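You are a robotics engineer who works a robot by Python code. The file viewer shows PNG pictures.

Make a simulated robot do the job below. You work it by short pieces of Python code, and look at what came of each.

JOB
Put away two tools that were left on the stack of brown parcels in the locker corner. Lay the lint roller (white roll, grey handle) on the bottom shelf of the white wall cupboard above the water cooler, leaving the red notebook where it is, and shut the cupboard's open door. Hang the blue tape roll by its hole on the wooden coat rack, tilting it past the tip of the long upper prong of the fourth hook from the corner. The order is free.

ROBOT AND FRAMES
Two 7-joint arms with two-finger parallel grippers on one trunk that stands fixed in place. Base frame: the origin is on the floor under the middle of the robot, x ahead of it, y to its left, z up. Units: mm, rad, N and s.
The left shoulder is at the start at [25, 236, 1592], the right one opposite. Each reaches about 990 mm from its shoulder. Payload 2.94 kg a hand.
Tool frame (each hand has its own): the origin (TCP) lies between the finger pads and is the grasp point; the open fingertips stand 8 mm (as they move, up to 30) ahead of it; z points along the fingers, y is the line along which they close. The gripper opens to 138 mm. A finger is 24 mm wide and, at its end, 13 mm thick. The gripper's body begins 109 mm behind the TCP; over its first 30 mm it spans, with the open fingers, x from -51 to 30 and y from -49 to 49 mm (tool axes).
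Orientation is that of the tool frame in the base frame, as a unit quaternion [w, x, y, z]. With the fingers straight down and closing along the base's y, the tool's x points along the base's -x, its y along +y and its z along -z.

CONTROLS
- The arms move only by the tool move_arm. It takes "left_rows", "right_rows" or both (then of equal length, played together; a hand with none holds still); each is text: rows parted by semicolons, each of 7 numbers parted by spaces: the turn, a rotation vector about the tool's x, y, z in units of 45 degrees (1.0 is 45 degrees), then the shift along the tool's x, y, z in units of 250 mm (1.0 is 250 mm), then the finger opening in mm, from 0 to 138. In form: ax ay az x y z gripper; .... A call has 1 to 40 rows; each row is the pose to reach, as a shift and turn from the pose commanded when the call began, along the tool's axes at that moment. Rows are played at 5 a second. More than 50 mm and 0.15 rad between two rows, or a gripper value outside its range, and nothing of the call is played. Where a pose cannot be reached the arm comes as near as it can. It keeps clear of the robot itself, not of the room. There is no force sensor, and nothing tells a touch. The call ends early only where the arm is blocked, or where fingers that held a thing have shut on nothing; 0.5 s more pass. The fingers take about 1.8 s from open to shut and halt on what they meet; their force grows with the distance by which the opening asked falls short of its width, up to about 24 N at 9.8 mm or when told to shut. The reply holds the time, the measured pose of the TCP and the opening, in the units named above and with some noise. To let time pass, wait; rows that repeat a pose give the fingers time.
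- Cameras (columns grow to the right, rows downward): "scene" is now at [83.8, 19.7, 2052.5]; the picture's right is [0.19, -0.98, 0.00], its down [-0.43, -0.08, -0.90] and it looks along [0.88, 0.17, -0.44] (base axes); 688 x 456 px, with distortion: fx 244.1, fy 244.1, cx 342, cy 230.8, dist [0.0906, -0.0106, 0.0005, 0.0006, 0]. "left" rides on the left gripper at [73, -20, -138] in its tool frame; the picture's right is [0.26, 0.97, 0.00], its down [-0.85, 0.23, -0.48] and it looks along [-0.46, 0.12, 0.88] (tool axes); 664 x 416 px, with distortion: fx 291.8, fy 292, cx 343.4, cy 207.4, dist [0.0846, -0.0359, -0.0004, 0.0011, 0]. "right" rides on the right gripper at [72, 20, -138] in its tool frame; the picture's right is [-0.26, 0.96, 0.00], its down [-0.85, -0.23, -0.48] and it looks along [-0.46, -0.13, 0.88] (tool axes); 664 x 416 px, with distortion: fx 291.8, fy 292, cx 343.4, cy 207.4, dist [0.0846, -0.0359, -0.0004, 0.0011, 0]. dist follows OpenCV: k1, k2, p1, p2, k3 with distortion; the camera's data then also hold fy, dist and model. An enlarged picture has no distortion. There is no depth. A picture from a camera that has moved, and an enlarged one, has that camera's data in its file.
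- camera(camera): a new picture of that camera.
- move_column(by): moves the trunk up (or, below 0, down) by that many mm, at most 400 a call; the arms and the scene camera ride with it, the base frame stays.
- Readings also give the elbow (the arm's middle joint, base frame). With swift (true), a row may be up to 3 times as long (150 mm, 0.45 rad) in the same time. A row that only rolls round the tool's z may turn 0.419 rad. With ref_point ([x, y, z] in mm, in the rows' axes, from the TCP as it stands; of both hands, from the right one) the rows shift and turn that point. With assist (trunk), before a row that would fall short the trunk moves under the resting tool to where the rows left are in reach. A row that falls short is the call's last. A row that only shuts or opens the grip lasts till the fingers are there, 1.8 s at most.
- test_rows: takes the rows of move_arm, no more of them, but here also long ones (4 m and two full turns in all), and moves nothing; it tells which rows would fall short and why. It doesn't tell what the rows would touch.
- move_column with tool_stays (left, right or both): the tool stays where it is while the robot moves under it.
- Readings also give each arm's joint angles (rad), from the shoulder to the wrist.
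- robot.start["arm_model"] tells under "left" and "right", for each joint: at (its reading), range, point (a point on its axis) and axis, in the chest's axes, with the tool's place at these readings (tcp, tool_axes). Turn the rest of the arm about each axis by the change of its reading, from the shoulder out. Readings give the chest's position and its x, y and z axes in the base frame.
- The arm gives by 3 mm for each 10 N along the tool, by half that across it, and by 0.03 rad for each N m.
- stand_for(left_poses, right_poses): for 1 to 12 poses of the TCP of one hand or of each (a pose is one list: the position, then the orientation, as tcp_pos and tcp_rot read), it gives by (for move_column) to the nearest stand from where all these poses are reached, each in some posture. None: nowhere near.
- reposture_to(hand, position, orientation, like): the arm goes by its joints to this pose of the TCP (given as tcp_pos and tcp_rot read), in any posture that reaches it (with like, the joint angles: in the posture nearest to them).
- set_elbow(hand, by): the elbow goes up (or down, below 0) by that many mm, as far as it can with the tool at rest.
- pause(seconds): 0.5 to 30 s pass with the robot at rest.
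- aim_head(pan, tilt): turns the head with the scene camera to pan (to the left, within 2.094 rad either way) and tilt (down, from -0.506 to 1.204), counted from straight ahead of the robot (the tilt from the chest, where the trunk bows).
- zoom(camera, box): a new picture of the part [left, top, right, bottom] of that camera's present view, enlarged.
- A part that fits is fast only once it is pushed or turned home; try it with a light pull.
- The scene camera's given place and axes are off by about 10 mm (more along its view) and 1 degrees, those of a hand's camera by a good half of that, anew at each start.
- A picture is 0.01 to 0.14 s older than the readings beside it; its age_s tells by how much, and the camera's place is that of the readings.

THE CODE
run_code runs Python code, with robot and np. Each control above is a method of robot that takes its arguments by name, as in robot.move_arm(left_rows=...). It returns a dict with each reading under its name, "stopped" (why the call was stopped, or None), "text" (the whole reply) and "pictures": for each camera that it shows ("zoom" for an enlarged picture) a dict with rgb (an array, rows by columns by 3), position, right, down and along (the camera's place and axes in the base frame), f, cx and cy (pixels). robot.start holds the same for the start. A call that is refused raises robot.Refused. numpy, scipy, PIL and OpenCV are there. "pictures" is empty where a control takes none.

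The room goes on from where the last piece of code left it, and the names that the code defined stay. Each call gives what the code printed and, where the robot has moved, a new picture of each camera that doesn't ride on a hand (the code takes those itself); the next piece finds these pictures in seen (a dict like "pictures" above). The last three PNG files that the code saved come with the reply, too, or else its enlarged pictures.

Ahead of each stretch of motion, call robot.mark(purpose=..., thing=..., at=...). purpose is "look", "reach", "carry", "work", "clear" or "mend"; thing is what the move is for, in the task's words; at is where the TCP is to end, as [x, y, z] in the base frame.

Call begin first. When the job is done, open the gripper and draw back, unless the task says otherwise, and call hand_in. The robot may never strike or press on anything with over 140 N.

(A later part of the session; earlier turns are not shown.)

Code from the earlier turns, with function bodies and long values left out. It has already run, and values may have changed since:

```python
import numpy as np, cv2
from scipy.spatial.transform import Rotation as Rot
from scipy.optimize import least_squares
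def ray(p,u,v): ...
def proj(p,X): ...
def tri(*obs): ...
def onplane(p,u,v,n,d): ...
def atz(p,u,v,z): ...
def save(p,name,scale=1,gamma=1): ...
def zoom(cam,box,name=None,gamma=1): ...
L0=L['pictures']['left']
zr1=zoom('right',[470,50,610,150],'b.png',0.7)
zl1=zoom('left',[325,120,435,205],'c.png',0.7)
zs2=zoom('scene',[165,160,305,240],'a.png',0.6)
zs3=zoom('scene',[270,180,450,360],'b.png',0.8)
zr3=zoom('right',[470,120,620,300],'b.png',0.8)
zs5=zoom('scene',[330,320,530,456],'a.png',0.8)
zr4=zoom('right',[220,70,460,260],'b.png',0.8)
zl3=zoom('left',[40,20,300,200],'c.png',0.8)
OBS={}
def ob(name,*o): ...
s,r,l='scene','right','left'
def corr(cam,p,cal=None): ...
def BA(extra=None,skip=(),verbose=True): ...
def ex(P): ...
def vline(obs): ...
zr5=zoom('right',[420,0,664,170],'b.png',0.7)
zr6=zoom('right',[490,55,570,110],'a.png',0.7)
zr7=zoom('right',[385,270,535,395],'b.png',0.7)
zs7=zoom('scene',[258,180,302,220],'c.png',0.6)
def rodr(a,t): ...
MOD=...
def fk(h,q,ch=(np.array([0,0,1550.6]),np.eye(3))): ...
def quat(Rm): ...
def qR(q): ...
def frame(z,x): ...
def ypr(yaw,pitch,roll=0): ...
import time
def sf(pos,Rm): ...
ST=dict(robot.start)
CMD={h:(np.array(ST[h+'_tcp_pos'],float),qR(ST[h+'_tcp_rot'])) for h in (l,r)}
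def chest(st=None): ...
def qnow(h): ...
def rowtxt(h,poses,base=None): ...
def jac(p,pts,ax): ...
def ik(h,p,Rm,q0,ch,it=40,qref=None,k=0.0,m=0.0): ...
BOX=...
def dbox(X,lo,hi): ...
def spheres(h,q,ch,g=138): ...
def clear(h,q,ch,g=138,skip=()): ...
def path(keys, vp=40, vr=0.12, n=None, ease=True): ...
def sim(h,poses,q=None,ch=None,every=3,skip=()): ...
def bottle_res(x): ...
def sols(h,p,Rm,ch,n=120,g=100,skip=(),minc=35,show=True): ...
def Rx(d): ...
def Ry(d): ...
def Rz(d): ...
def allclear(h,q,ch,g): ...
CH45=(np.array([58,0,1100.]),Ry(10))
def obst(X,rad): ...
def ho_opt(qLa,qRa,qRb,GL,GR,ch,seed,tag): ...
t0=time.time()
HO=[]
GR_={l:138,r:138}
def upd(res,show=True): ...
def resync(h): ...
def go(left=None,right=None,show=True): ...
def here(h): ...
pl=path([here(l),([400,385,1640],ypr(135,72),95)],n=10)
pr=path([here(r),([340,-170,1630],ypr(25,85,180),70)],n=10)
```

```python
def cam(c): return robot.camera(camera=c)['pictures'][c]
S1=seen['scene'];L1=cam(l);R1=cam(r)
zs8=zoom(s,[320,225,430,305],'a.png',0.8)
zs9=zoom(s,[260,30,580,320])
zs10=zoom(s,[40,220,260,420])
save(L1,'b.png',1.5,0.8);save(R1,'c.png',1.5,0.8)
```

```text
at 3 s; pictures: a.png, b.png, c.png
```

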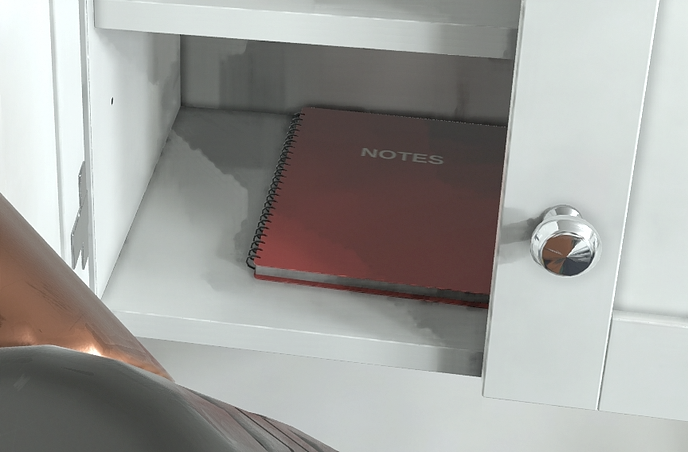

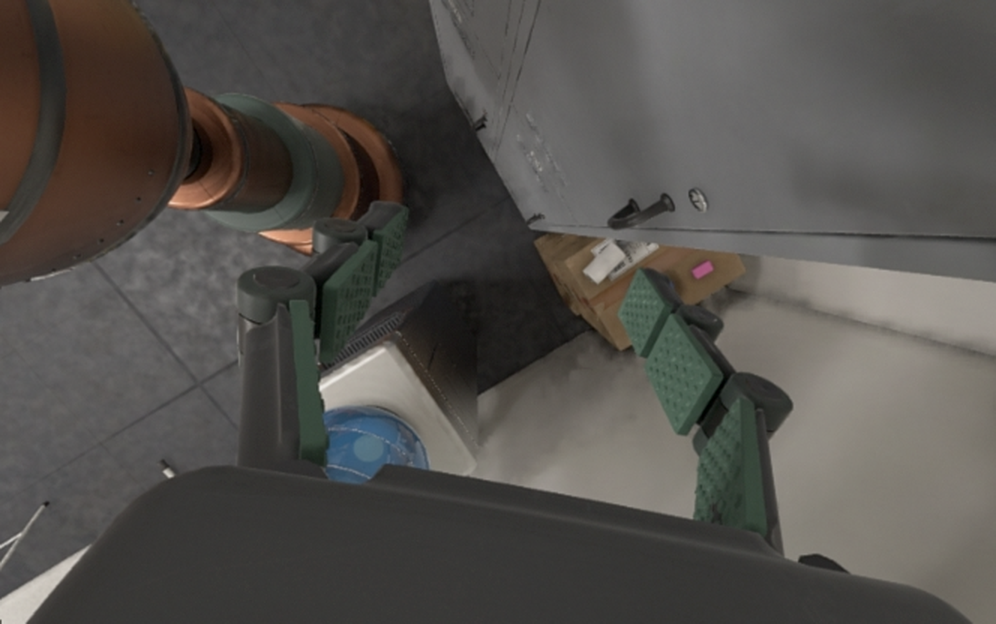

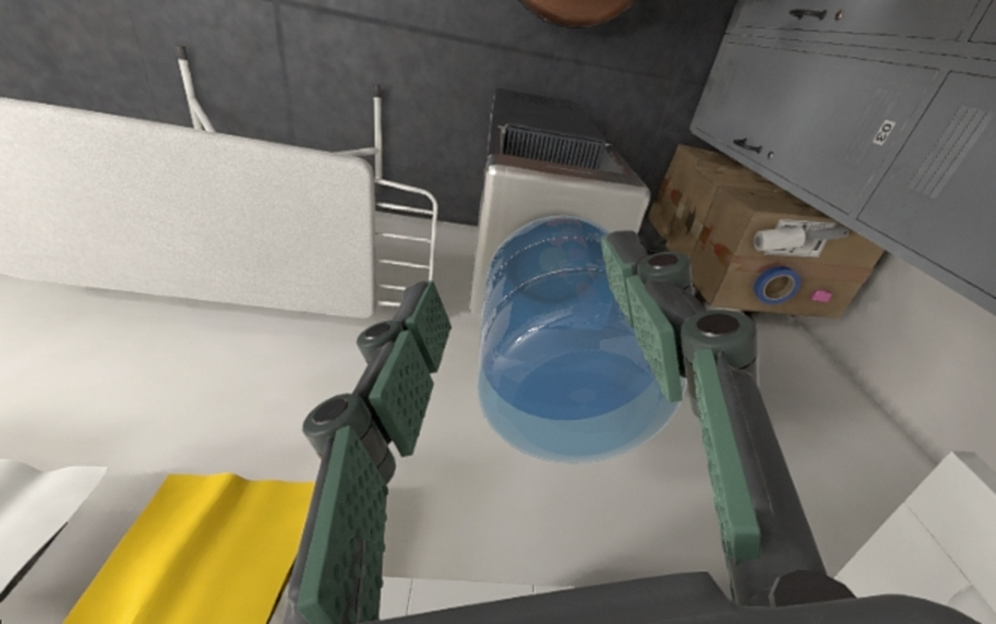

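```python
zr8=zoom(r,[470,125,600,220],'a.png',0.7)
zl5=zoom(l,[350,120,510,240],'b.png',0.7)
zr9=zoom(r,[495,135,575,180],'c.png',0.7)
```

```text
at 3 s; pictures: a.png, b.png, c.png
```

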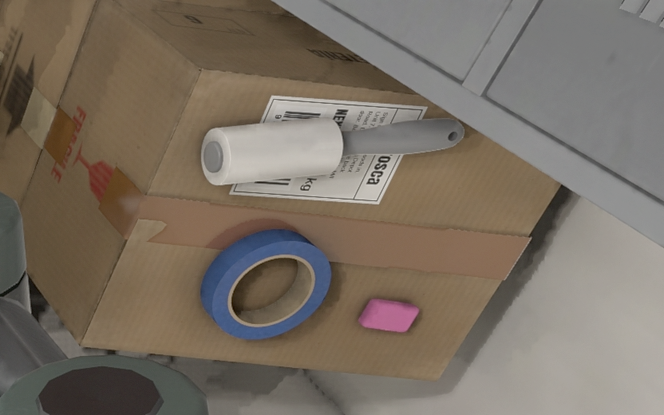

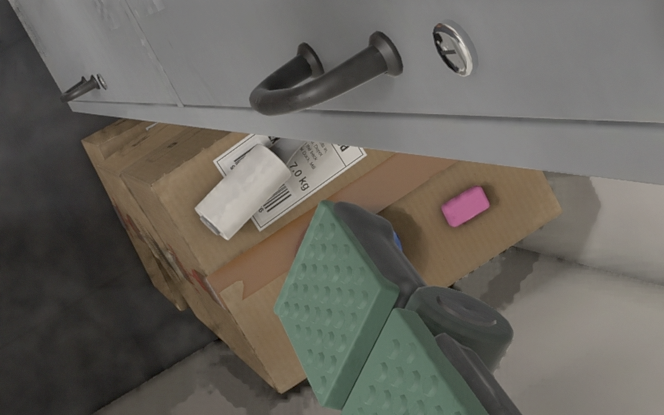

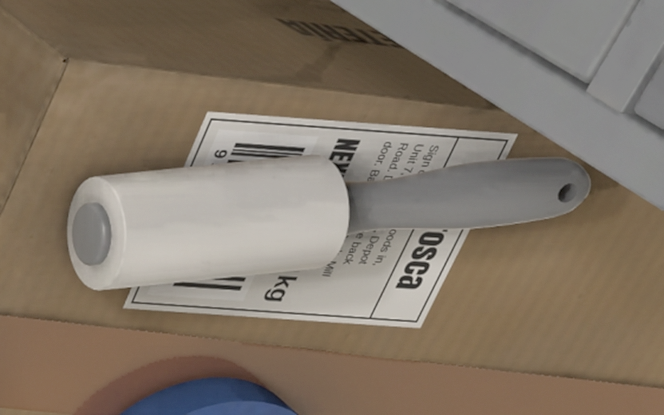

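```python
save(zs9,'a.png',1.5);save(zs10,'b.png',1,0.7)
zr10=zoom(r,[550,290,664,416],'c.png',1)
```

```text
at 3 s; pictures: a.png, b.png, c.png
```

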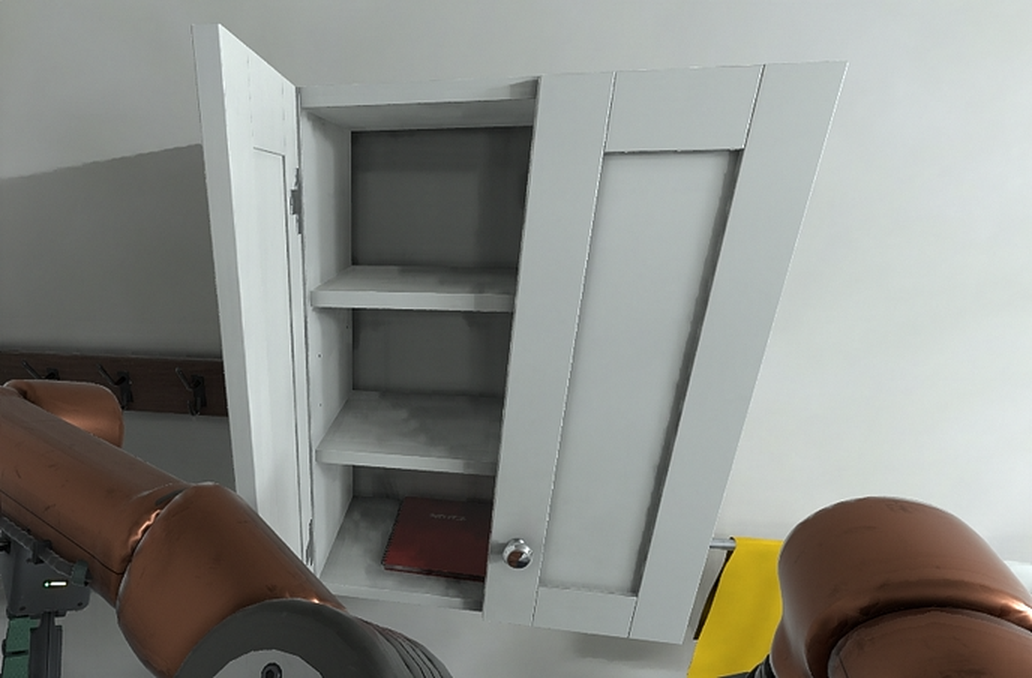

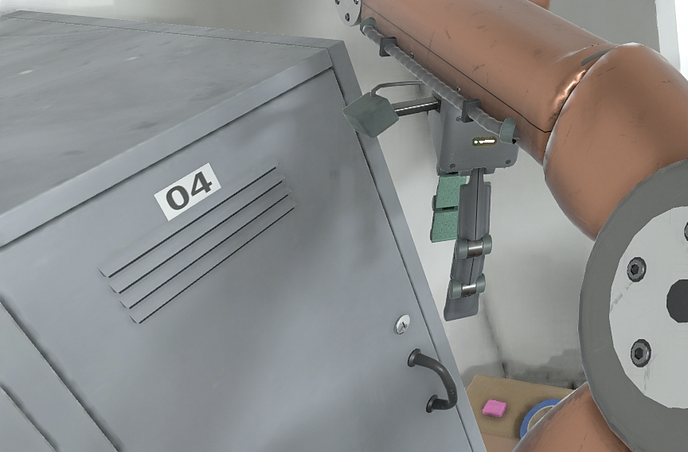

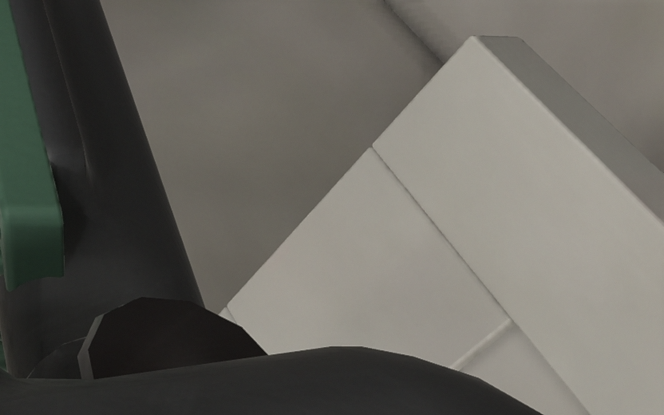

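```python
ob('boxFR',(r,zr8,82,345),(l,zl5,279,392));ob('boxNR',(r,zr9,65,60),(l,zl5,152,186))
ob('label',(r,zr9,122,309),(l,zl5,260,231));ob('label2',(r,zr9,207,111),(l,zl5,213,161))
ob('label3',(r,zr9,421,328),(l,zl5,367,154),(r,zr6,484,268));ob('label4',(r,zr9,517,134))
ob('notch',(r,zr8,165,225),(l,zl5,242,281));ob('rollend',(r,zr9,88,235));ob('hole',(r,zr9,567,193),(r,zr6,533,108))
ob('boxFL',(r,zr8,440,380),(l,zl5,562,212),(r,zr1,543,302))
ob('lock',(l,zl5,452,48),(l,zl1,440,242),(s,zs10,403,324))
ob('lhTop',(l,zl5,385,53),(l,zl1,418,193),(s,zs10,413,358));ob('lhBot',(l,zl1,389,133),(s,zs10,432,404),(r,zr5,557,123))
ob('odoorB',(r,zr10,476,36));ob('odoorB2',(r,zr10,521,38),(s,zs3,213,421))
ob('tapec',(r,zr8,271,290));ob('lockerTop',(s,zs10,342,42),(l,L0,453,340))
ob('foot',(r,R1,378/1.5,87/1.5));ob('lockerBot',(r,R1,691/1.5,131/1.5),(r,zr5,108,132),(l,zl5,73,110))
def ex(P):
    return [(P['doorBL'][2]-P['stileB'][2])/1,(P['shelfLFT'][2]-P['shelfLB'][2])/1,(P['foot'][2]-15)/10,P['lockerBot'][2]/8,(P['doorBL'][2]-P['odoorB2'][2])/1.5,
      (P['boxFR'][2]-P['label'][2])/3,(P['notch'][2]-P['label'][2])/2,(P['label2'][2]-P['label'][2])/1,(P['label3'][2]-P['label'][2])/1,(P['boxNR'][2]-P['label'][2])/3,(P['boxFL'][2]-P['label'][2])/3]
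OBS['odoorB']=[o for o in OBS['odoorB'] if o[1] is not zr3];ob('odoorB2',(r,zr3,256,57))
P=BA(ex,skip=('coolFR','coolFL'))
def column(by,**kw):
    res=robot.move_column(by=by,**kw);upd(res);resync(l);resync(r);return res
column(-400);
```

```text
scene [ 0.83 -1.13  0.23] [ -1.3   5.  -15.8] sd [0.15 0.23 0.16] [3.8 3.1 3.2]
right [-0.07 -0.2   0.25] [ 2.5 -1.4  2.4] sd [0.12 0.14 0.17] [2.6 2.7 3.1]
left [-0.51  0.16  0.48] [-1.9  4.5 -0.4] sd [0.11 0.14 0.21] [2.4 2.3 3.1]
boxFR [859.4 537.2 663.1] sd [2.9 2.7 6. ] [1.1, 2.6, 1.2, 0.6, 0.2]
boxNR [566.8 526.9 661.8] sd [1.9 2.5 5.7] [0.5, 0.6, 0.5, 1.1]
label [679.  609.2 662.8] sd [2.2 2.6 5.4] [0.4, 0.3, 0.5, 0.2, 0.4]
label2 [579.8 601.4 662.8] sd [2.  2.6 5.5] [0.2, 0.4, 0.1, 0.3]
notch [717.6 562.6 662.8] sd [2.3 2.6 5.7] [0.3, 0.1, 0.7, 0.5, 0.6]
rollend [636.1 558.7 686.5] sd [2.8 3.3 7.3] [0.3, 0.3, 0.2, 0.6]
tapec [760.  680.9 687.9] sd [3.9 4.2 8.4] [0.3, 0.6, 0.2, 0.1]
doorBL [ 696.6  -28.1 1551.4] sd [3.3 2.1 3.8] [0.2, 0.2]
stileB [ 697.   -88.9 1551.4] sd [3.6 2.1 3.9] [0.3, 0.3]
shelfLFT [ 724.1  195.4 1559. ] sd [11.5  4.6  9.8] [0.3, 0.3]
shelfLFB [ 714.9  193.7 1550.7] sd [12.   4.8 10.6] [1.0, 1.1]
shelfLB [ 985.9  194.6 1559. ] sd [17.1  4.9  9.8] [0.3, 0.4]
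knobR [ 666.2  -58.  1667.5] sd [17.7  3.  13. ] [0.1, 0.1]
N [ 933.4   55.3 1562.2] sd [40.1  3.6 24.1] [0.1, 0.1]
S [ 920.4   -1.1 1568.7] sd [45.5  2.4 27.5] [0.2, 0.2]
w1 [ 858.8 -391.6  865.3] sd [25.9 15.6 44.3] [0.7, 0.8]
w2 [ 812.2 -281.2  861. ] sd [22.3 10.6 41. ] [0.7, 0.7]
w3 [ 757.3 -283.3  841.3] sd [19.4 10.2 39.7] [0.1, 0.1]
foot [ 525.  -576.5   15.3] sd [5.7 6.  9.8] [0.1, 0.3, 0.4]
towel [ 872.7 -364.7 1333.2] sd [40.2 20.6 38. ] [0.2, 0.4]
odoorB [ 465.4  174.8 1550.6] sd [2.6 3.3 3.8] [0.3, 0.2]
label3 [667.  758.4 662.8] sd [2.5 3.3 5.5] [0.1, 0.3, 0.3]
hole [581.5 758.9 697.8] sd [ 4.1 10.  13.6] [0.3, 0.4]
boxFL [848.5 929.8 663.4] sd [3.6 4.6 6.2] [0.9, 0.5, 0.5]
lock [ 444.5  542.5 1446.8] sd [3.4 4.  7.9] [0.4, 0.5, 0.6]
lhTop [ 444.   543.6 1389. ] sd [3.2 3.8 8.4] [0.1, 0.0, 0.2]
lhBot [ 445.3  545.2 1296.1] sd [2.6 3.2 6.7] [0.1, 0.1, 0.1]
odoorB2 [ 463.7  189.1 1551.5] sd [2.  2.6 3.5] [0.5, 0.6, 0.7]
lockerTop [ 499.8  551.6 1793.8] sd [9.1 8.5 6.9] [0.5, 0.4]
lockerBot [495.5 561.2   2.4] sd [3.5 3.8 7.7] [1.0, 0.4, 0.5]
time: 8.2
left_tcp_pos: [401.2, 386.3, 1239.4]
left_tcp_rot: [-0.145, 0.379, 0.912, 0.061]
left_width: 96.4
left_joint angles: [2.131, -0.183, 1.248, 1.962, 0.724, 1.92, 0.635]
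left_elbow: [378.9, 42.3, 1287.0]
right_tcp_pos: [341.3, -170.9, 1231.2]
right_tcp_rot: [0.039, -0.214, 0.976, 0.01]
right_width: 69.8
right_joint angles: [2.037, 1.361, -0.771, 2.288, 2.492, -1.831, 1.211]
right_elbow: [270.2, -508.3, 1358.0]
trunk travel left (down, up): [-322.0, 412.0]
chest position: [39.1, -0.5, 1150.1]
chest axes: [[0.9945, 0.0, -0.1052], [0.0, 1.0, 0.0001], [0.1052, -0.0001, 0.9945]]
head pan, tilt: [0.187, 0.45]
at 8 s; pictures: scene
```

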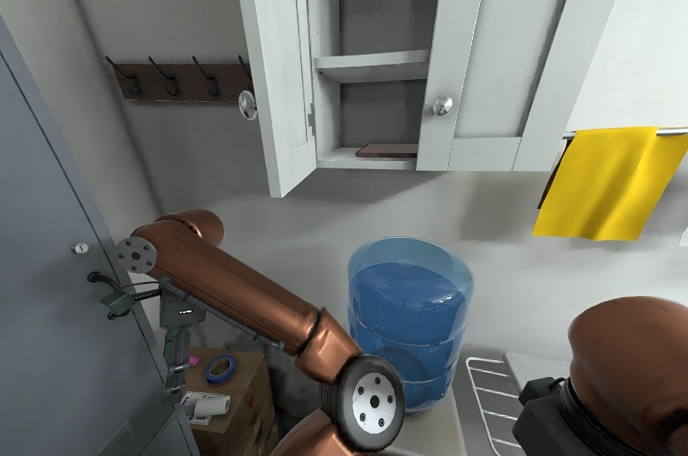

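```python
S2=seen['scene']
zs11=zoom(s,[95,35,265,125],'a.png',0.6)
zs12=zoom(s,[260,80,480,205],'b.png',0.8)
zs13=zoom(s,[160,335,290,435],'c.png',0.6)
```

```text
at 8 s; pictures: a.png, b.png, c.png
```

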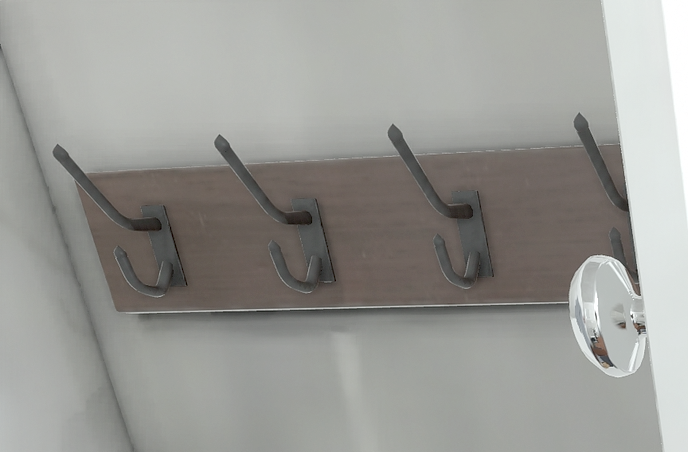

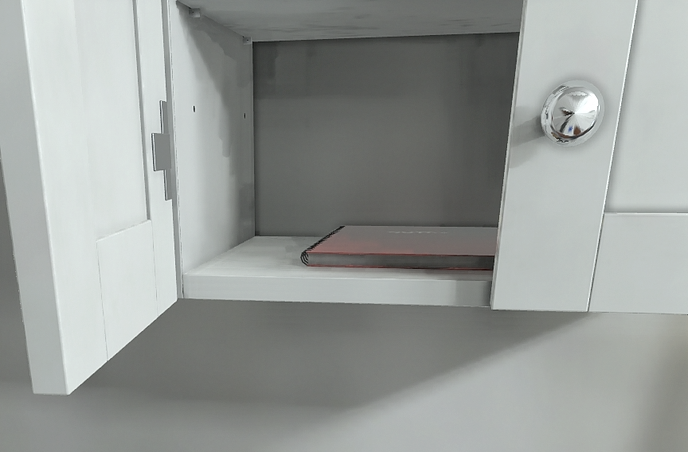

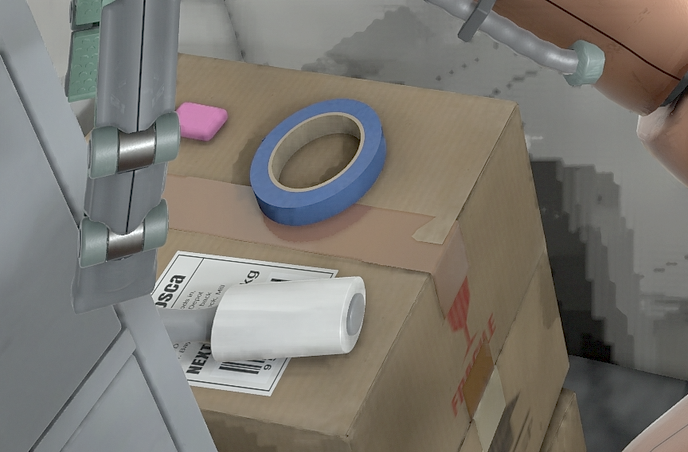

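```python
ob('boxFR',(s,zs13,517,102));ob('boxNR',(s,zs13,349,438));ob('label',(s,zs13,339,270));ob('label2',(s,zs13,270,396));ob('label3',(s,zs13,176,251));ob('notch',(s,zs13,413,237));ob('rollend',(s,zs13,356,314));ob('tapec',(s,zs13,316,152))
ob('doorBL',(s,zs12,493,309));ob('stileB',(s,zs12,588,311));ob('shelfLFT',(s,zs12,183,275));ob('shelfLFB',(s,zs12,184,298));ob('shelfLB',(s,zs12,255,236));ob('knobR',(s,zs12,575,113))
ob('odoorB',(s,zs12,68,394));ob('odoorB2',(s,zs12,34,393))
ob('nbFL',(s,zs12,307,266),(s,zs8,254,277),(r,zr7,364,125));ob('nbFLt',(s,zs12,306,251),(s,zs8,255,264),(r,zr7,369,139));ob('nbBLt',(s,zs12,345,226),(s,zs8,302,107),(r,zr7,383,358))
ob('pin',(s,zs12,194,108),(s,zs8,112,101))
ob('tip1',(s,zs2,55,163),(s,zs11,60,153));ob('tip2',(s,zs2,204,170),(s,zs11,222,143));ob('tip3',(s,zs2,363,177),(s,zs11,395,133));ob('tip4',(s,zs7,277,135),(s,zs11,581,122))
ob('pl1',(s,zs2,145,234),(s,zs11,186,286));ob('pl2',(s,zs2,286,243),(s,zs11,334,281));ob('pl3',(s,zs2,433,251),(s,zs11,492,276))
ob('root3',(s,zs2,411,204),(s,zs11,466,211));ob('bend3',(s,zs2,395,213),(s,zs11,446,210));ob('ltip3',(s,zs2,392,245),(s,zs11,439,243));ob('lbot3',(s,zs2,404,266),(s,zs11,463,282));ob('ltip4',(s,zs7,327,287),(s,zs11,615,237))
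ob('knobL',(s,zs3,183,303),(s,zs11,600,316))
P=BA(ex,skip=('coolFR','coolFL','w1','w2','w3','towel','N','S'))
L2=cam(l);save(L2,'a.png',1.5,0.7);zl6=zoom(l,[400,130,640,300],'b.png',0.7)
```

```text
scene [ 0.99 -0.95  0.21] [ -4.5   5.8 -20.5] sd [0.11 0.16 0.12] [2.4 2.8 2.5]
right [-0.2  -0.28  0.25] [ 3.7 -3.   0.6] sd [0.1  0.11 0.16] [2.1 2.6 2.9]
left [-0.61  0.09  0.48] [-1.1  3.5 -1.7] sd [0.1  0.13 0.2 ] [2.3 2.2 3.1]
boxFR [860.3 535.9 665.2] sd [2.8 2.5 5.3] [1.1, 2.8, 1.2, 0.5, 0.5, 0.8]
boxNR [567.5 525.4 663. ] sd [1.9 2.3 5.1] [0.5, 0.3, 0.2, 1.1, 1.1]
label [679.7 608.1 664.5] sd [2.1 2.4 4.7] [0.3, 0.2, 0.5, 0.1, 0.6, 0.4]
label2 [580.5 600.3 664.6] sd [1.9 2.4 4.8] [0.1, 0.3, 0.2, 0.2, 0.2]
notch [718.3 561.5 664.5] sd [2.2 2.4 5. ] [0.2, 0.1, 0.5, 0.5, 0.6, 0.3]
rollend [636.9 557.7 688.5] sd [2.7 3.1 6.6] [0.4, 0.5, 0.2, 0.4, 0.3]
tapec [761.  680.2 688.9] sd [3.7 3.9 7.3] [0.2, 0.5, 0.2, 0.2, 0.1]
doorBL [ 697.8  -28.  1550.7] sd [2.7 1.8 3.1] [0.2, 0.2, 0.3]
stileB [ 698.3  -89.  1550.7] sd [2.9 1.9 3.2] [0.3, 0.1, 0.3]
shelfLFT [ 717.9  194.5 1564.8] sd [3.1 2.1 3.3] [0.1, 0.4, 0.3]
shelfLFB [ 718.3  195.6 1548.3] sd [3.4 2.1 3.5] [0.9, 1.3, 0.3]
shelfLB [ 978.6  193.6 1564.8] sd [4.5 2.4 3.4] [0.1, 0.5, 0.4]
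knobR [ 666.8  -57.8 1667.6] sd [3.  1.8 3.3] [0.4, 0.4, 0.0]
foot [ 526.9 -578.6   15.2] sd [5.4 5.8 9.7] [0.0, 0.3, 0.4]
odoorB [ 463.6  175.  1551.5] sd [2.2 2.1 3.1] [0.5, 0.2, 0.4]
label3 [667.4 757.  664.6] sd [2.3 3.  4.8] [0.2, 0.4, 0.4, 0.1]
hole [581.5 756.1 701.3] sd [ 4.1  9.8 13.3] [0.4, 0.4]
boxFL [848.8 928.  665.2] sd [3.4 4.3 5.5] [0.9, 0.4, 0.5]
lock [ 443.8  542.4 1448.8] sd [3.3 3.9 7.6] [0.2, 0.2, 0.1]
lhTop [ 443.4  543.6 1390.8] sd [3.1 3.7 8.1] [0.2, 0.2, 0.7]
lhBot [ 445.   545.1 1297.3] sd [2.5 3.1 6.6] [0.1, 0.5, 0.2]
odoorB2 [ 463.   190.9 1551.2] sd [1.9 2.  3. ] [0.6, 0.5, 1.1, 0.2]
lockerTop [ 494.8  549.2 1797.6] sd [8.7 8.2 6.5] [0.2, 0.2]
lockerBot [496.9 559.2   2.8] sd [3.4 3.6 7.7] [1.1, 0.3, 0.6]
nbFL [ 764.   108.3 1566.5] sd [3.6 1.9 3.6] [0.3, 0.2, 0.4]
nbFLt [ 762.1  107.8 1577.7] sd [3.5 1.9 3.5] [1.0, 0.1, 0.9]
nbBLt [ 972.8  101.3 1575.8] sd [5.6 2.3 3.9] [0.3, 0.4, 0.2]
pin [ 767.5  195.1 1677.4] sd [4.3 2.3 3.3] [0.1, 0.1]
tip1 [ 915.   879.8 1795.8] sd [7.1 7.1 3.5] [0.0, 0.0]
tip2 [ 914.8  741.  1796.3] sd [6.5 5.7 3.5] [0.3, 0.3]
tip3 [ 915.4  602.1 1796.6] sd [6.  4.6 3.4] [0.2, 0.2]
tip4 [ 916.4  463.3 1797. ] sd [5.2 3.4 3.3] [0.2, 0.2]
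pl1 [ 984.3  876.2 1713.4] sd [7.9 7.5 3.7] [0.2, 0.1]
pl2 [ 981.5  733.8 1713.9] sd [7.3 6.  3.6] [0.1, 0.1]
pl3 [ 982.3  594.6 1714.4] sd [6.8 4.9 3.6] [0.1, 0.1]
root3 [ 976.8  603.2 1756.9] sd [6.7 4.9 3.5] [0.5, 0.5]
bend3 [ 955.9  605.3 1755.5] sd [6.5 4.8 3.5] [0.7, 0.7]
ltip3 [ 939.8  603.6 1733.3] sd [6.4 4.8 3.5] [0.3, 0.3]
lbot3 [ 958.6  606.1 1709.1] sd [6.6 4.9 3.5] [1.3, 1.2]
ltip4 [ 942.3  465.1 1733.5] sd [5.5 3.5 3.4] [0.1, 0.1]
knobL [ 489.6  221.1 1668.1] sd [3.1 2.3 3. ] [0.1, 0.1]
at 8 s; pictures: a.png, b.png
```

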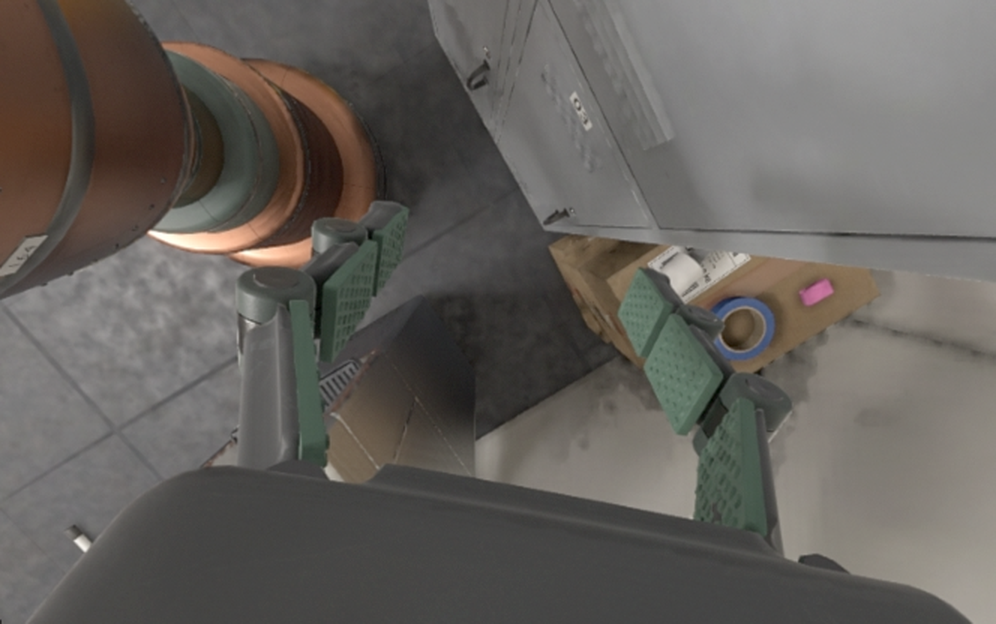

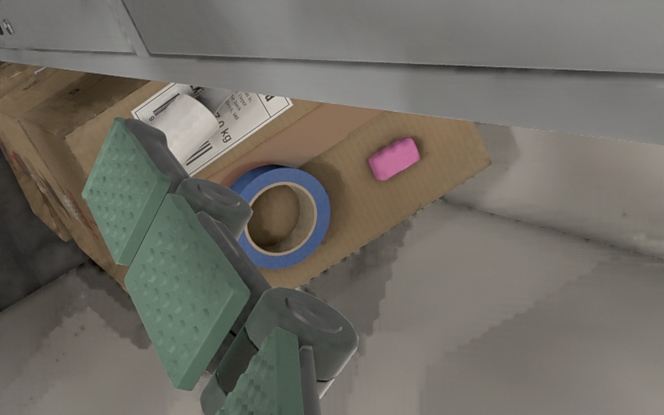

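```python
BOX.update({'locker':([-600,543,0],[497,1000,1798]),'handle':([432,492,1280],[458,545,1405]),'handle2':([432,492,400],[458,545,560]),'parcels':([556,515,0],[865,930,665]),'cooler':([468,-185,0],[800,132,948]),'cupb':([697,-275,1548],[1000,214,2150]),'door':([462,173,1548],[715,218,2150]),'knob':([470,190,1650],[510,228,1686]),'wall':([998,-2000,0],[1200,2000,3000])})
def raydist(c,p,u,v,A,a):
    o,d=ray(corr(c,p),u,v);n=np.cross(d,a);n/=np.linalg.norm(n);return abs((o-A)@n)
def along_ax(c,p,u,v,A,a):
    o,d=ray(corr(c,p),u,v);x=np.linalg.lstsq(np.stack([a,-d],1),o-A,rcond=None)[0];return x[0]
SIL=[(r,zr9,105,175),(r,zr9,310,156),(r,zr9,110,289),(r,zr9,310,269),(s,zs13,235,284),(s,zs13,345,278),(s,zs13,225,361),(s,zs13,340,354),(l,zl1,245,102),(l,zl1,312,103),(l,zl1,245,159),(l,zl1,312,158)]
def f(x):
    a=np.array([np.cos(x[2]),np.sin(x[2]),0]);return [raydist(*o,np.array([x[0],600,x[1]]),a)-x[3] for o in SIL]
so=least_squares(f,[625,690,1.83,26]);print(so.x.round(2),np.degrees(so.x[2]),so.fun.round(1))
A=np.array([so.x[0],600,so.x[1]]);a=np.array([np.cos(so.x[2]),np.sin(so.x[2]),0])
for n,o in dict(end=(r,zr9,91,234),hole=(r,zr9,567,193),hend=(r,zr9,590,185),h1=(r,zr9,490,162),h2=(r,zr9,490,227),h3=(r,zr9,360,182),h4=(r,zr9,360,233)).items(): print(n,round(along_ax(*o,A,a),1),round(raydist(*o,A,a),1))
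def simb(h,poses,k,q=None,ch=None,skip=(),qref=None):
    q=qnow(h) if q is None else q;ch=ch or chest();worst=(999,);em=0
    for i,(p,Rm,g) in enumerate(poses):
        pp,RR,pts,ax=fk(h,q,ch);J=jac(pp,pts,ax);n=np.linalg.svd(J)[2][-1]
        dz=fk(h,q+0.01*n,ch)[2][3][2]-pts[3][2]
        q=q-k*n*np.clip(dz/0.5,-1,1)
        q,e=ik(h,p,Rm,q,ch);em=max(em,e);worst=min(worst,clear(h,q,ch,g,skip)[0]+(i,))
    print('k',k,q.round(2),'err %.3f'%em,'elb',fk(h,q,ch)[2][3].round(0),worst);return q
Rp=ypr(105,45);Cg=A+a*(-8);Tg=Cg-17*Rp[:,2]
pl=path([here(l),([570,440,1130],ypr(120,62),92),([655,500,940],ypr(108,50),88),(Tg-110*Rp[:,2]+[0,0,25],Rp,85)]);print(len(pl))
sim(l,pl,every=2)
for k in (0,0.04,0.08,0.15):
    q=simb(l,pl,k);simb(l,path([pl[-1],(Tg,Rp,85)]),k,q,skip=('parcels',))
print(robot.test_rows(left_rows=rowtxt(l,pl+[(Tg,Rp,85)]))['text'])
```

```text
[626.16 688.55   1.83  25.71] 104.58521796151933 [ 0.3  0.1  0.2 -0.4  0.2 -0.2 -0.2 -0.1  0.4 -0.5  0.5 -0.4]
end -42.6 0.1
hole 171.9 1.8
hend 182.2 0.8
h1 137.5 15.4
h2 137.0 13.9
h3 79.1 11.9
h4 78.5 11.1
17
0 [ 413.  389. 1235.] [ 2.12 -0.18  1.26  1.94  0.75  1.92  0.64] err 0.000 elb [ 384.   44. 1283.] [(45, 'bottle', 'upper'), (59, 'handle', 'finger')]
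2 [ 469.  404. 1210.] [ 2.04 -0.16  1.31  1.84  0.88  1.89  0.69] err 0.000 elb [ 399.   57. 1260.] [(35, 'bottle', 'upper'), (58, 'handle', 'cam')]
4 [ 530.  423. 1170.] [ 1.95 -0.14  1.36  1.71  1.01  1.84  0.75] err 0.000 elb [ 414.   74. 1231.] [(27, 'bottle', 'upper'), (62, 'handle', 'cam')]
6 [ 580.  445. 1118.] [ 1.85 -0.13  1.4   1.61  1.12  1.74  0.79] err 0.000 elb [ 426.   89. 1196.] [(23, 'bottle', 'elbow'), (94, 'handle', 'cam')]
8 [ 619.  470. 1058.] [ 1.74 -0.12  1.43  1.52  1.2   1.63  0.84] err 0.000 elb [ 433.  105. 1158.] [(25, 'bottle', 'elbow'), (108, 'locker', 'finger')]
10 [647. 491. 991.] [ 1.63 -0.11  1.46  1.44  1.27  1.51  0.89] err 0.000 elb [ 434.  118. 1118.] [(31, 'bottle', 'elbow'), (105, 'cooler', 'upper')]
12 [655. 502. 917.] [ 1.51 -0.15  1.47  1.42  1.32  1.39  0.95] err 0.000 elb [ 425.  119. 1072.] [(35, 'bottle', 'elbow'), (64, 'cooler', 'upper')]
14 [654. 505. 841.] [ 1.4  -0.18  1.49  1.38  1.35  1.29  1.03] err 0.000 elb [ 412.  122. 1031.] [(23, 'cooler', 'elbow'), (44, 'bottle', 'elbow')]
16 [651. 506. 803.] [ 1.34 -0.19  1.49  1.34  1.36  1.24  1.09] err 0.000 elb [ 405.  125. 1012.] [(4, 'cooler', 'elbow'), (50, 'bottle', 'elbow')]
k 0 [ 1.34 -0.19  1.49  1.34  1.36  1.24  1.09] err 0.000 elb [ 405.  125. 1012.] (4, 'cooler', 'elbow', 16)
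k 0 [ 1.19 -0.03  1.54  1.14  1.43  1.1   1.17] err 0.000 elb [400. 195. 968.] (0, 'cooler', 'elbow', 1)
k 0.04 [ 1.08 -0.11  1.03  1.34  1.69  1.52  1.07] err 0.000 elb [379. 172. 943.] (5, 'cooler', 'elbow', 14)
k 0.04 [0.91 0.07 0.95 1.13 1.9  1.43 1.21] err 0.000 elb [355. 252. 902.] (20, 'cooler', 'elbow', 0)
k 0.08 [0.92 0.07 0.64 1.31 2.   1.77 1.15] err 0.000 elb [360. 241. 908.] (25, 'bottle', 'upper', 3)
k 0.08 [0.8  0.21 0.63 1.09 2.19 1.59 1.31] err 0.000 elb [335. 304. 888.] (74, 'locker', 'finger', 5)
k 0.15 [0.87 0.15 0.5  1.29 2.15 1.86 1.21] err 0.000 elb [355. 273. 903.] (25, 'bottle', 'upper', 3)
k 0.15 [0.79 0.24 0.58 1.08 2.24 1.62 1.33] err 0.000 elb [333. 313. 888.] (74, 'locker', 'finger', 5)
every row is in reach
at 8 s; pictures: scene
```

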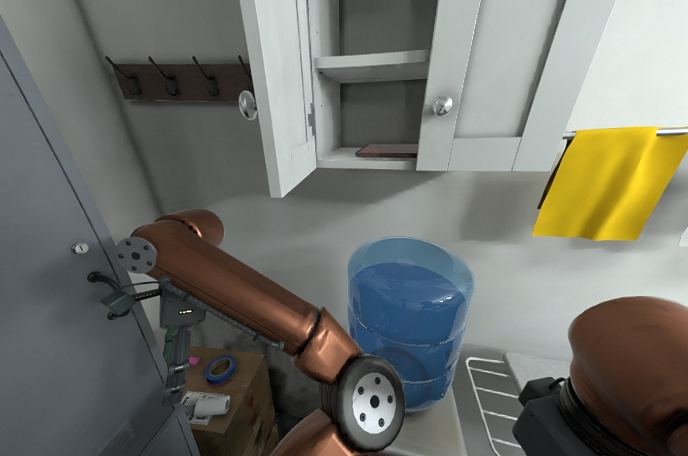

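```python
def jline(h,q1,q0=None,ch=None,g=100,skip=(),n=10,held=None):
    q0=qnow(h) if q0 is None else q0;ch=ch or chest();a=fk(h,q0,ch)[0];b=fk(h,q1,ch)[0];d=(b-a)/np.linalg.norm(b-a)
    for t in np.linspace(0,1,n+1):
        q=q0+(q1-q0)*t;p,Rm,pts,ax=fk(h,q,ch);hx=''
        if held is not None:
            X=p+held[:,:3]@Rm.T;o=obst(X,held[:,3]);hx=('held',X[-1].round(0),round(o.min()),(list(BOX)+['bottle'])[o.argmin()])
        print('%.1f'%t,p.round(0),'dev',round(np.linalg.norm(np.cross(p-a,d))),'z',Rm[:,2].round(1),'elb',pts[3].round(0),'wr',pts[5].round(0),clear(h,q,ch,g,skip),hx)
Tpre=Tg-120*Rp[:,2]+[0,0,25]
for like in ([0.9,0.15,0.55,1.3,2.15,1.85,1.2],):
    q1,e=ik(l,Tpre,Rp,np.array(like),chest());print(q1.round(2),e);jline(l,q1,g=96)
Rp2=ypr(105,52);Tpre2=Cg-137*Rp2[:,2]+[0,30,10]
q2,e=ik(l,Tpre2,Rp2,np.array([1.0,0.2,0.7,1.1,2.1,1.8,1.1]),chest());print(q2.round(2),e);jline(l,q2,g=96)
```

```text
[0.89 0.14 0.51 1.3  2.12 1.86 1.19] 4.321987054691411e-06
0.0 [ 401.  385. 1240.] dev 0 z [-0.2  0.2 -1. ] elb [ 381.   41. 1287.] wr [ 457.  329. 1484.] [(47, 'bottle', 'upper'), (60, 'handle', 'finger')] 
0.1 [ 443.  411. 1235.] dev 39 z [-0.2  0.3 -0.9] elb [ 403.   61. 1253.] wr [ 494.  329. 1473.] [(33, 'bottle', 'upper'), (46, 'handle', 'finger')] 
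0.2 [ 485.  433. 1225.] dev 73 z [-0.2  0.4 -0.9] elb [ 421.   83. 1217.] wr [ 532.  327. 1454.] [(26, 'bottle', 'upper'), (58, 'handle', 'cam')] 
0.3 [ 526.  452. 1208.] dev 102 z [-0.2  0.5 -0.9] elb [ 433.  105. 1178.] wr [ 570.  324. 1427.] [(27, 'bottle', 'upper'), (58, 'handle', 'cam')] 
0.4 [ 566.  468. 1183.] dev 124 z [-0.2  0.6 -0.8] elb [ 440.  128. 1138.] wr [ 606.  321. 1390.] [(36, 'bottle', 'upper'), (74, 'handle', 'cam')] 
0.5 [ 603.  479. 1147.] dev 137 z [-0.1  0.6 -0.8] elb [ 440.  151. 1097.] wr [ 640.  318. 1344.] [(51, 'bottle', 'upper'), (85, 'cooler', 'upper')] 
0.6 [ 635.  487. 1101.] dev 139 z [-0.1  0.7 -0.7] elb [ 435.  175. 1056.] wr [ 669.  316. 1289.] [(53, 'cooler', 'upper'), (69, 'bottle', 'elbow')] 
0.7 [ 659.  493. 1043.] dev 128 z [-0.1  0.7 -0.7] elb [ 424.  198. 1016.] wr [ 692.  315. 1225.] [(36, 'cooler', 'upper'), (89, 'bottle', 'elbow')] 
0.8 [672. 496. 973.] dev 102 z [-0.1  0.7 -0.7] elb [408. 221. 977.] wr [ 706.  315. 1153.] [(43, 'cooler', 'upper'), (110, 'bottle', 'elbow')] 
0.9 [671. 498. 895.] dev 60 z [-0.1  0.7 -0.7] elb [385. 243. 940.] wr [ 709.  318. 1075.] [(67, 'cooler', 'elbow'), (124, 'locker', 'finger')] 
1.0 [653. 499. 810.] dev 0 z [-0.2  0.7 -0.7] elb [358. 265. 906.] wr [700. 323. 992.] [(94, 'cooler', 'elbow'), (107, 'locker', 'finger')] 
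[0.92 0.15 0.7  1.31 2.14 1.79 1.08] 3.5699190339090135e-06
0.0 [ 401.  385. 1240.] dev 0 z [-0.2  0.2 -1. ] elb [ 381.   41. 1287.] wr [ 457.  329. 1484.] [(47, 'bottle', 'upper'), (60, 'handle', 'finger')] 
0.1 [ 444.  413. 1230.] dev 37 z [-0.2  0.3 -0.9] elb [ 403.   62. 1254.] wr [ 496.  333. 1469.] [(33, 'bottle', 'upper'), (47, 'handle', 'finger')] 
0.2 [ 486.  438. 1215.] dev 69 z [-0.2  0.4 -0.9] elb [ 421.   84. 1219.] wr [ 534.  336. 1446.] [(26, 'bottle', 'upper'), (48, 'handle', 'cam')] 
0.3 [ 527.  461. 1194.] dev 96 z [-0.2  0.5 -0.9] elb [ 434.  107. 1181.] wr [ 572.  340. 1416.] [(28, 'bottle', 'upper'), (45, 'handle', 'cam')] 
0.4 [ 566.  480. 1165.] dev 115 z [-0.2  0.5 -0.8] elb [ 441.  131. 1142.] wr [ 607.  343. 1378.] [(36, 'bottle', 'upper'), (61, 'handle', 'cam')] 
0.5 [ 601.  497. 1127.] dev 127 z [-0.1  0.6 -0.8] elb [ 442.  155. 1102.] wr [ 638.  348. 1333.] [(52, 'bottle', 'upper'), (83, 'locker', 'finger')] 
0.6 [ 631.  511. 1080.] dev 127 z [-0.1  0.6 -0.8] elb [ 438.  179. 1062.] wr [ 664.  353. 1280.] [(59, 'cooler', 'upper'), (72, 'bottle', 'upper')] 
0.7 [ 653.  522. 1023.] dev 116 z [-0.1  0.6 -0.8] elb [ 428.  203. 1022.] wr [ 684.  359. 1220.] [(42, 'cooler', 'upper'), (97, 'bottle', 'upper')] 
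0.8 [665. 530. 957.] dev 92 z [-0.1  0.6 -0.8] elb [412. 227. 984.] wr [ 696.  367. 1154.] [(48, 'cooler', 'upper'), (109, 'locker', 'finger')] 
0.9 [665. 536. 885.] dev 53 z [-0.1  0.6 -0.8] elb [391. 251. 948.] wr [ 699.  377. 1083.] [(73, 'cooler', 'upper'), (106, 'locker', 'finger')] 
1.0 [650. 541. 807.] dev 0 z [-0.2  0.6 -0.8] elb [365. 274. 915.] wr [ 691.  388. 1009.] [(89, 'locker', 'finger'), (107, 'cooler', 'upper')]
at 8 s; pictures: none, as the robot has not moved
```

```python
def bottle_res(x):
    cx,cy,rad,top=x;out=[]
    for c,p,u,v in [(s,zs5,84,215),(s,zs5,384,200),(r,zr4,287,295),(r,zr4,526,280),(r,zr4,400,401),(s,zs5,205,33),(l,zl3,101,290),(l,zl3,200,195),(l,zl3,125,225),(s,zs5,320,80),(s,zs5,110,75),(s,S2,347.5,280),(s,S2,473,285),(s,S2,400,236.5),(s,S2,349,330),(r,R1,478/1.5,385/1.5),(r,R1,570/1.5,462/1.5)]:
        o,d=ray(corr(c,p),u,v);X=o+np.arange(300,1500,2)[:,None]*d
        a=np.linalg.norm(X[:,:2]-[cx,cy],axis=1)-(rad-30);b=X[:,2]-(top-30)
        out.append((np.hypot(np.maximum(a,0),np.maximum(b,0))+np.minimum(np.maximum(a,b),0)-30).min())
    return out
so=least_squares(bottle_res,[625,-27,135,1380],diff_step=1e-3);print(so.x.round(0),np.round(so.fun,1))
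print(tri((corr(r,zr4),460,65),(corr(l,zl3),523,157),(corr(r,R1),648/1.5,188/1.5),(corr(l,L1),393/1.5,340/1.5)))
Rp=ypr(104.6,47);Tpre=Cg-125*Rp[:,2]+[0,15,15]
q1,e=ik(l,Tpre,Rp,np.array([0.87,0.2,0.5,1.3,2.15,1.85,1.2]),chest());print(q1.round(2),e);jline(l,q1,g=96,n=5)
def repo(h,p,Rm,q):
    res=robot.reposture_to(hand=h,position=[float(v) for v in p],orientation=quat(Rm),like=[float(v) for v in q]);upd(res);CMD[h]=(np.array(p,float),Rm)
    print(h,'err',(np.array(ST[h+'_tcp_pos'])-CMD[h][0]).round(1),np.degrees(Rot.from_matrix(qR(ST[h+'_tcp_rot'])@CMD[h][1].T).as_rotvec()).round(2));return res
if np.hypot(so.x[0]-425,so.x[1]-90)-so.x[2]>92:
    repo(l,Tpre,Rp,q1)
    L3=cam(l);save(L3,'a.png',2,0.7)
```

```text
[ 629.  -26.  132. 1373.] [ 0.3  1.5  0.6 -0.1  1.9  1.8 -2.   1.   2.2 -3.9  2.3 -0.  -2.5  0.3 -3.5  0.6 -0.5]
(array([472.8, 127.6, 943.7]), [4.6, 6.9, 0.3, 3.0])
[0.86 0.18 0.53 1.28 2.2  1.83 1.19] 2.102204976817329e-05
0.0 [ 401.  385. 1240.] dev 0 z [-0.2  0.2 -1. ] elb [ 381.   41. 1287.] wr [ 457.  329. 1484.] [(47, 'bottle', 'upper'), (60, 'handle', 'finger')] 
0.2 [ 488.  439. 1223.] dev 77 z [-0.2  0.4 -0.9] elb [ 423.   87. 1216.] wr [ 533.  332. 1452.] [(26, 'bottle', 'upper'), (53, 'handle', 'cam')] 
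0.4 [ 571.  479. 1179.] dev 130 z [-0.1  0.6 -0.8] elb [ 442.  136. 1136.] wr [ 608.  332. 1386.] [(39, 'bottle', 'upper'), (69, 'handle', 'cam')] 
0.6 [ 640.  504. 1094.] dev 146 z [-0.1  0.7 -0.7] elb [ 436.  187. 1052.] wr [ 670.  332. 1283.] [(54, 'cooler', 'upper'), (79, 'bottle', 'upper')] 
0.8 [675. 518. 962.] dev 107 z [-0.1  0.7 -0.7] elb [406. 238. 972.] wr [ 704.  339. 1145.] [(57, 'cooler', 'upper'), (122, 'locker', 'finger')] 
1.0 [650. 525. 795.] dev 0 z [-0.2  0.7 -0.7] elb [352. 286. 902.] wr [694. 355. 983.] [(92, 'locker', 'finger'), (117, 'cooler', 'elbow')] 
time: 11.9
left_tcp_pos: [648.6, 524.6, 795.2]
left_tcp_rot: [-0.291, 0.569, 0.736, 0.224]
left_width: 96.4
left_joint angles: [0.864, 0.18, 0.536, 1.278, 2.19, 1.829, 1.192]
left_elbow: [352.2, 284.2, 905.9]
right_tcp_pos: [341.5, -169.4, 1229.8]
right_tcp_rot: [0.039, -0.214, 0.976, 0.01]
right_width: 69.8
right_joint angles: [2.035, 1.361, -0.771, 2.29, 2.491, -1.827, 1.21]
right_elbow: [270.2, -508.3, 1358.0]
trunk travel left (down, up): [-322.0, 412.0]
chest position: [38.9, -0.4, 1150.6]
chest axes: [[0.9945, 0.0, -0.1048], [0.0, 1.0, 0.0], [0.1048, 0.0, 0.9945]]
head pan, tilt: [0.187, 0.45]
left err [-1.1 -0.2  0.2] [0.06 0.1  0.02]
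at 12 s; pictures: scene, a.png
```

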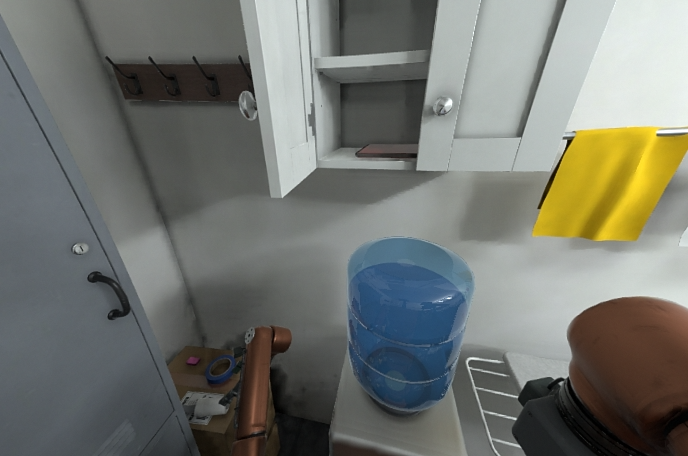

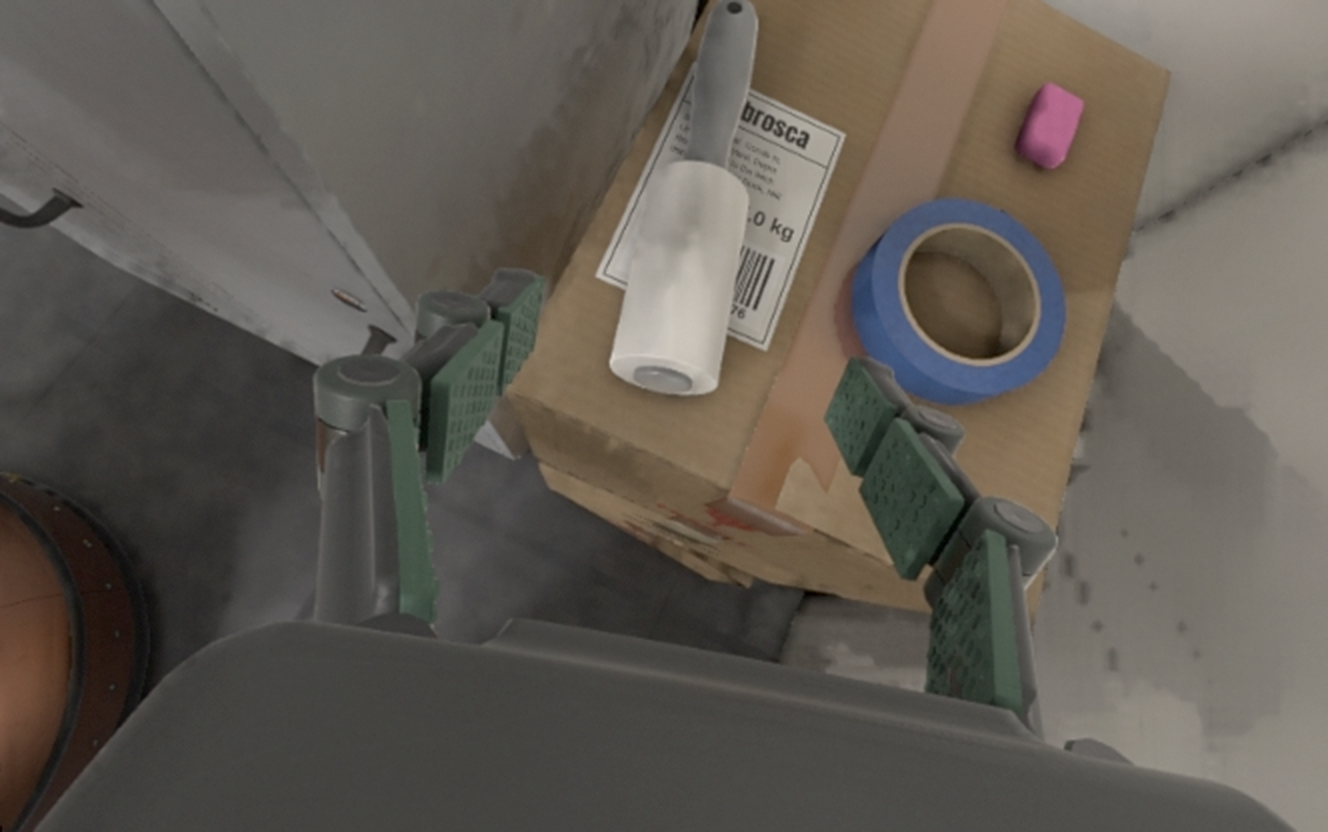

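```python
zl7=zoom(l,[250,0,450,215],'a.png',0.8);save(zl7,'a.png',2,0.8)
zl8=zoom(l,[390,80,560,260],'b.png',0.7);save(zl8,'b.png',2,0.7)
zs14=zoom(s,[165,340,275,435],'c.png',0.6)
```

```text
at 12 s; pictures: a.png, b.png, c.png
```

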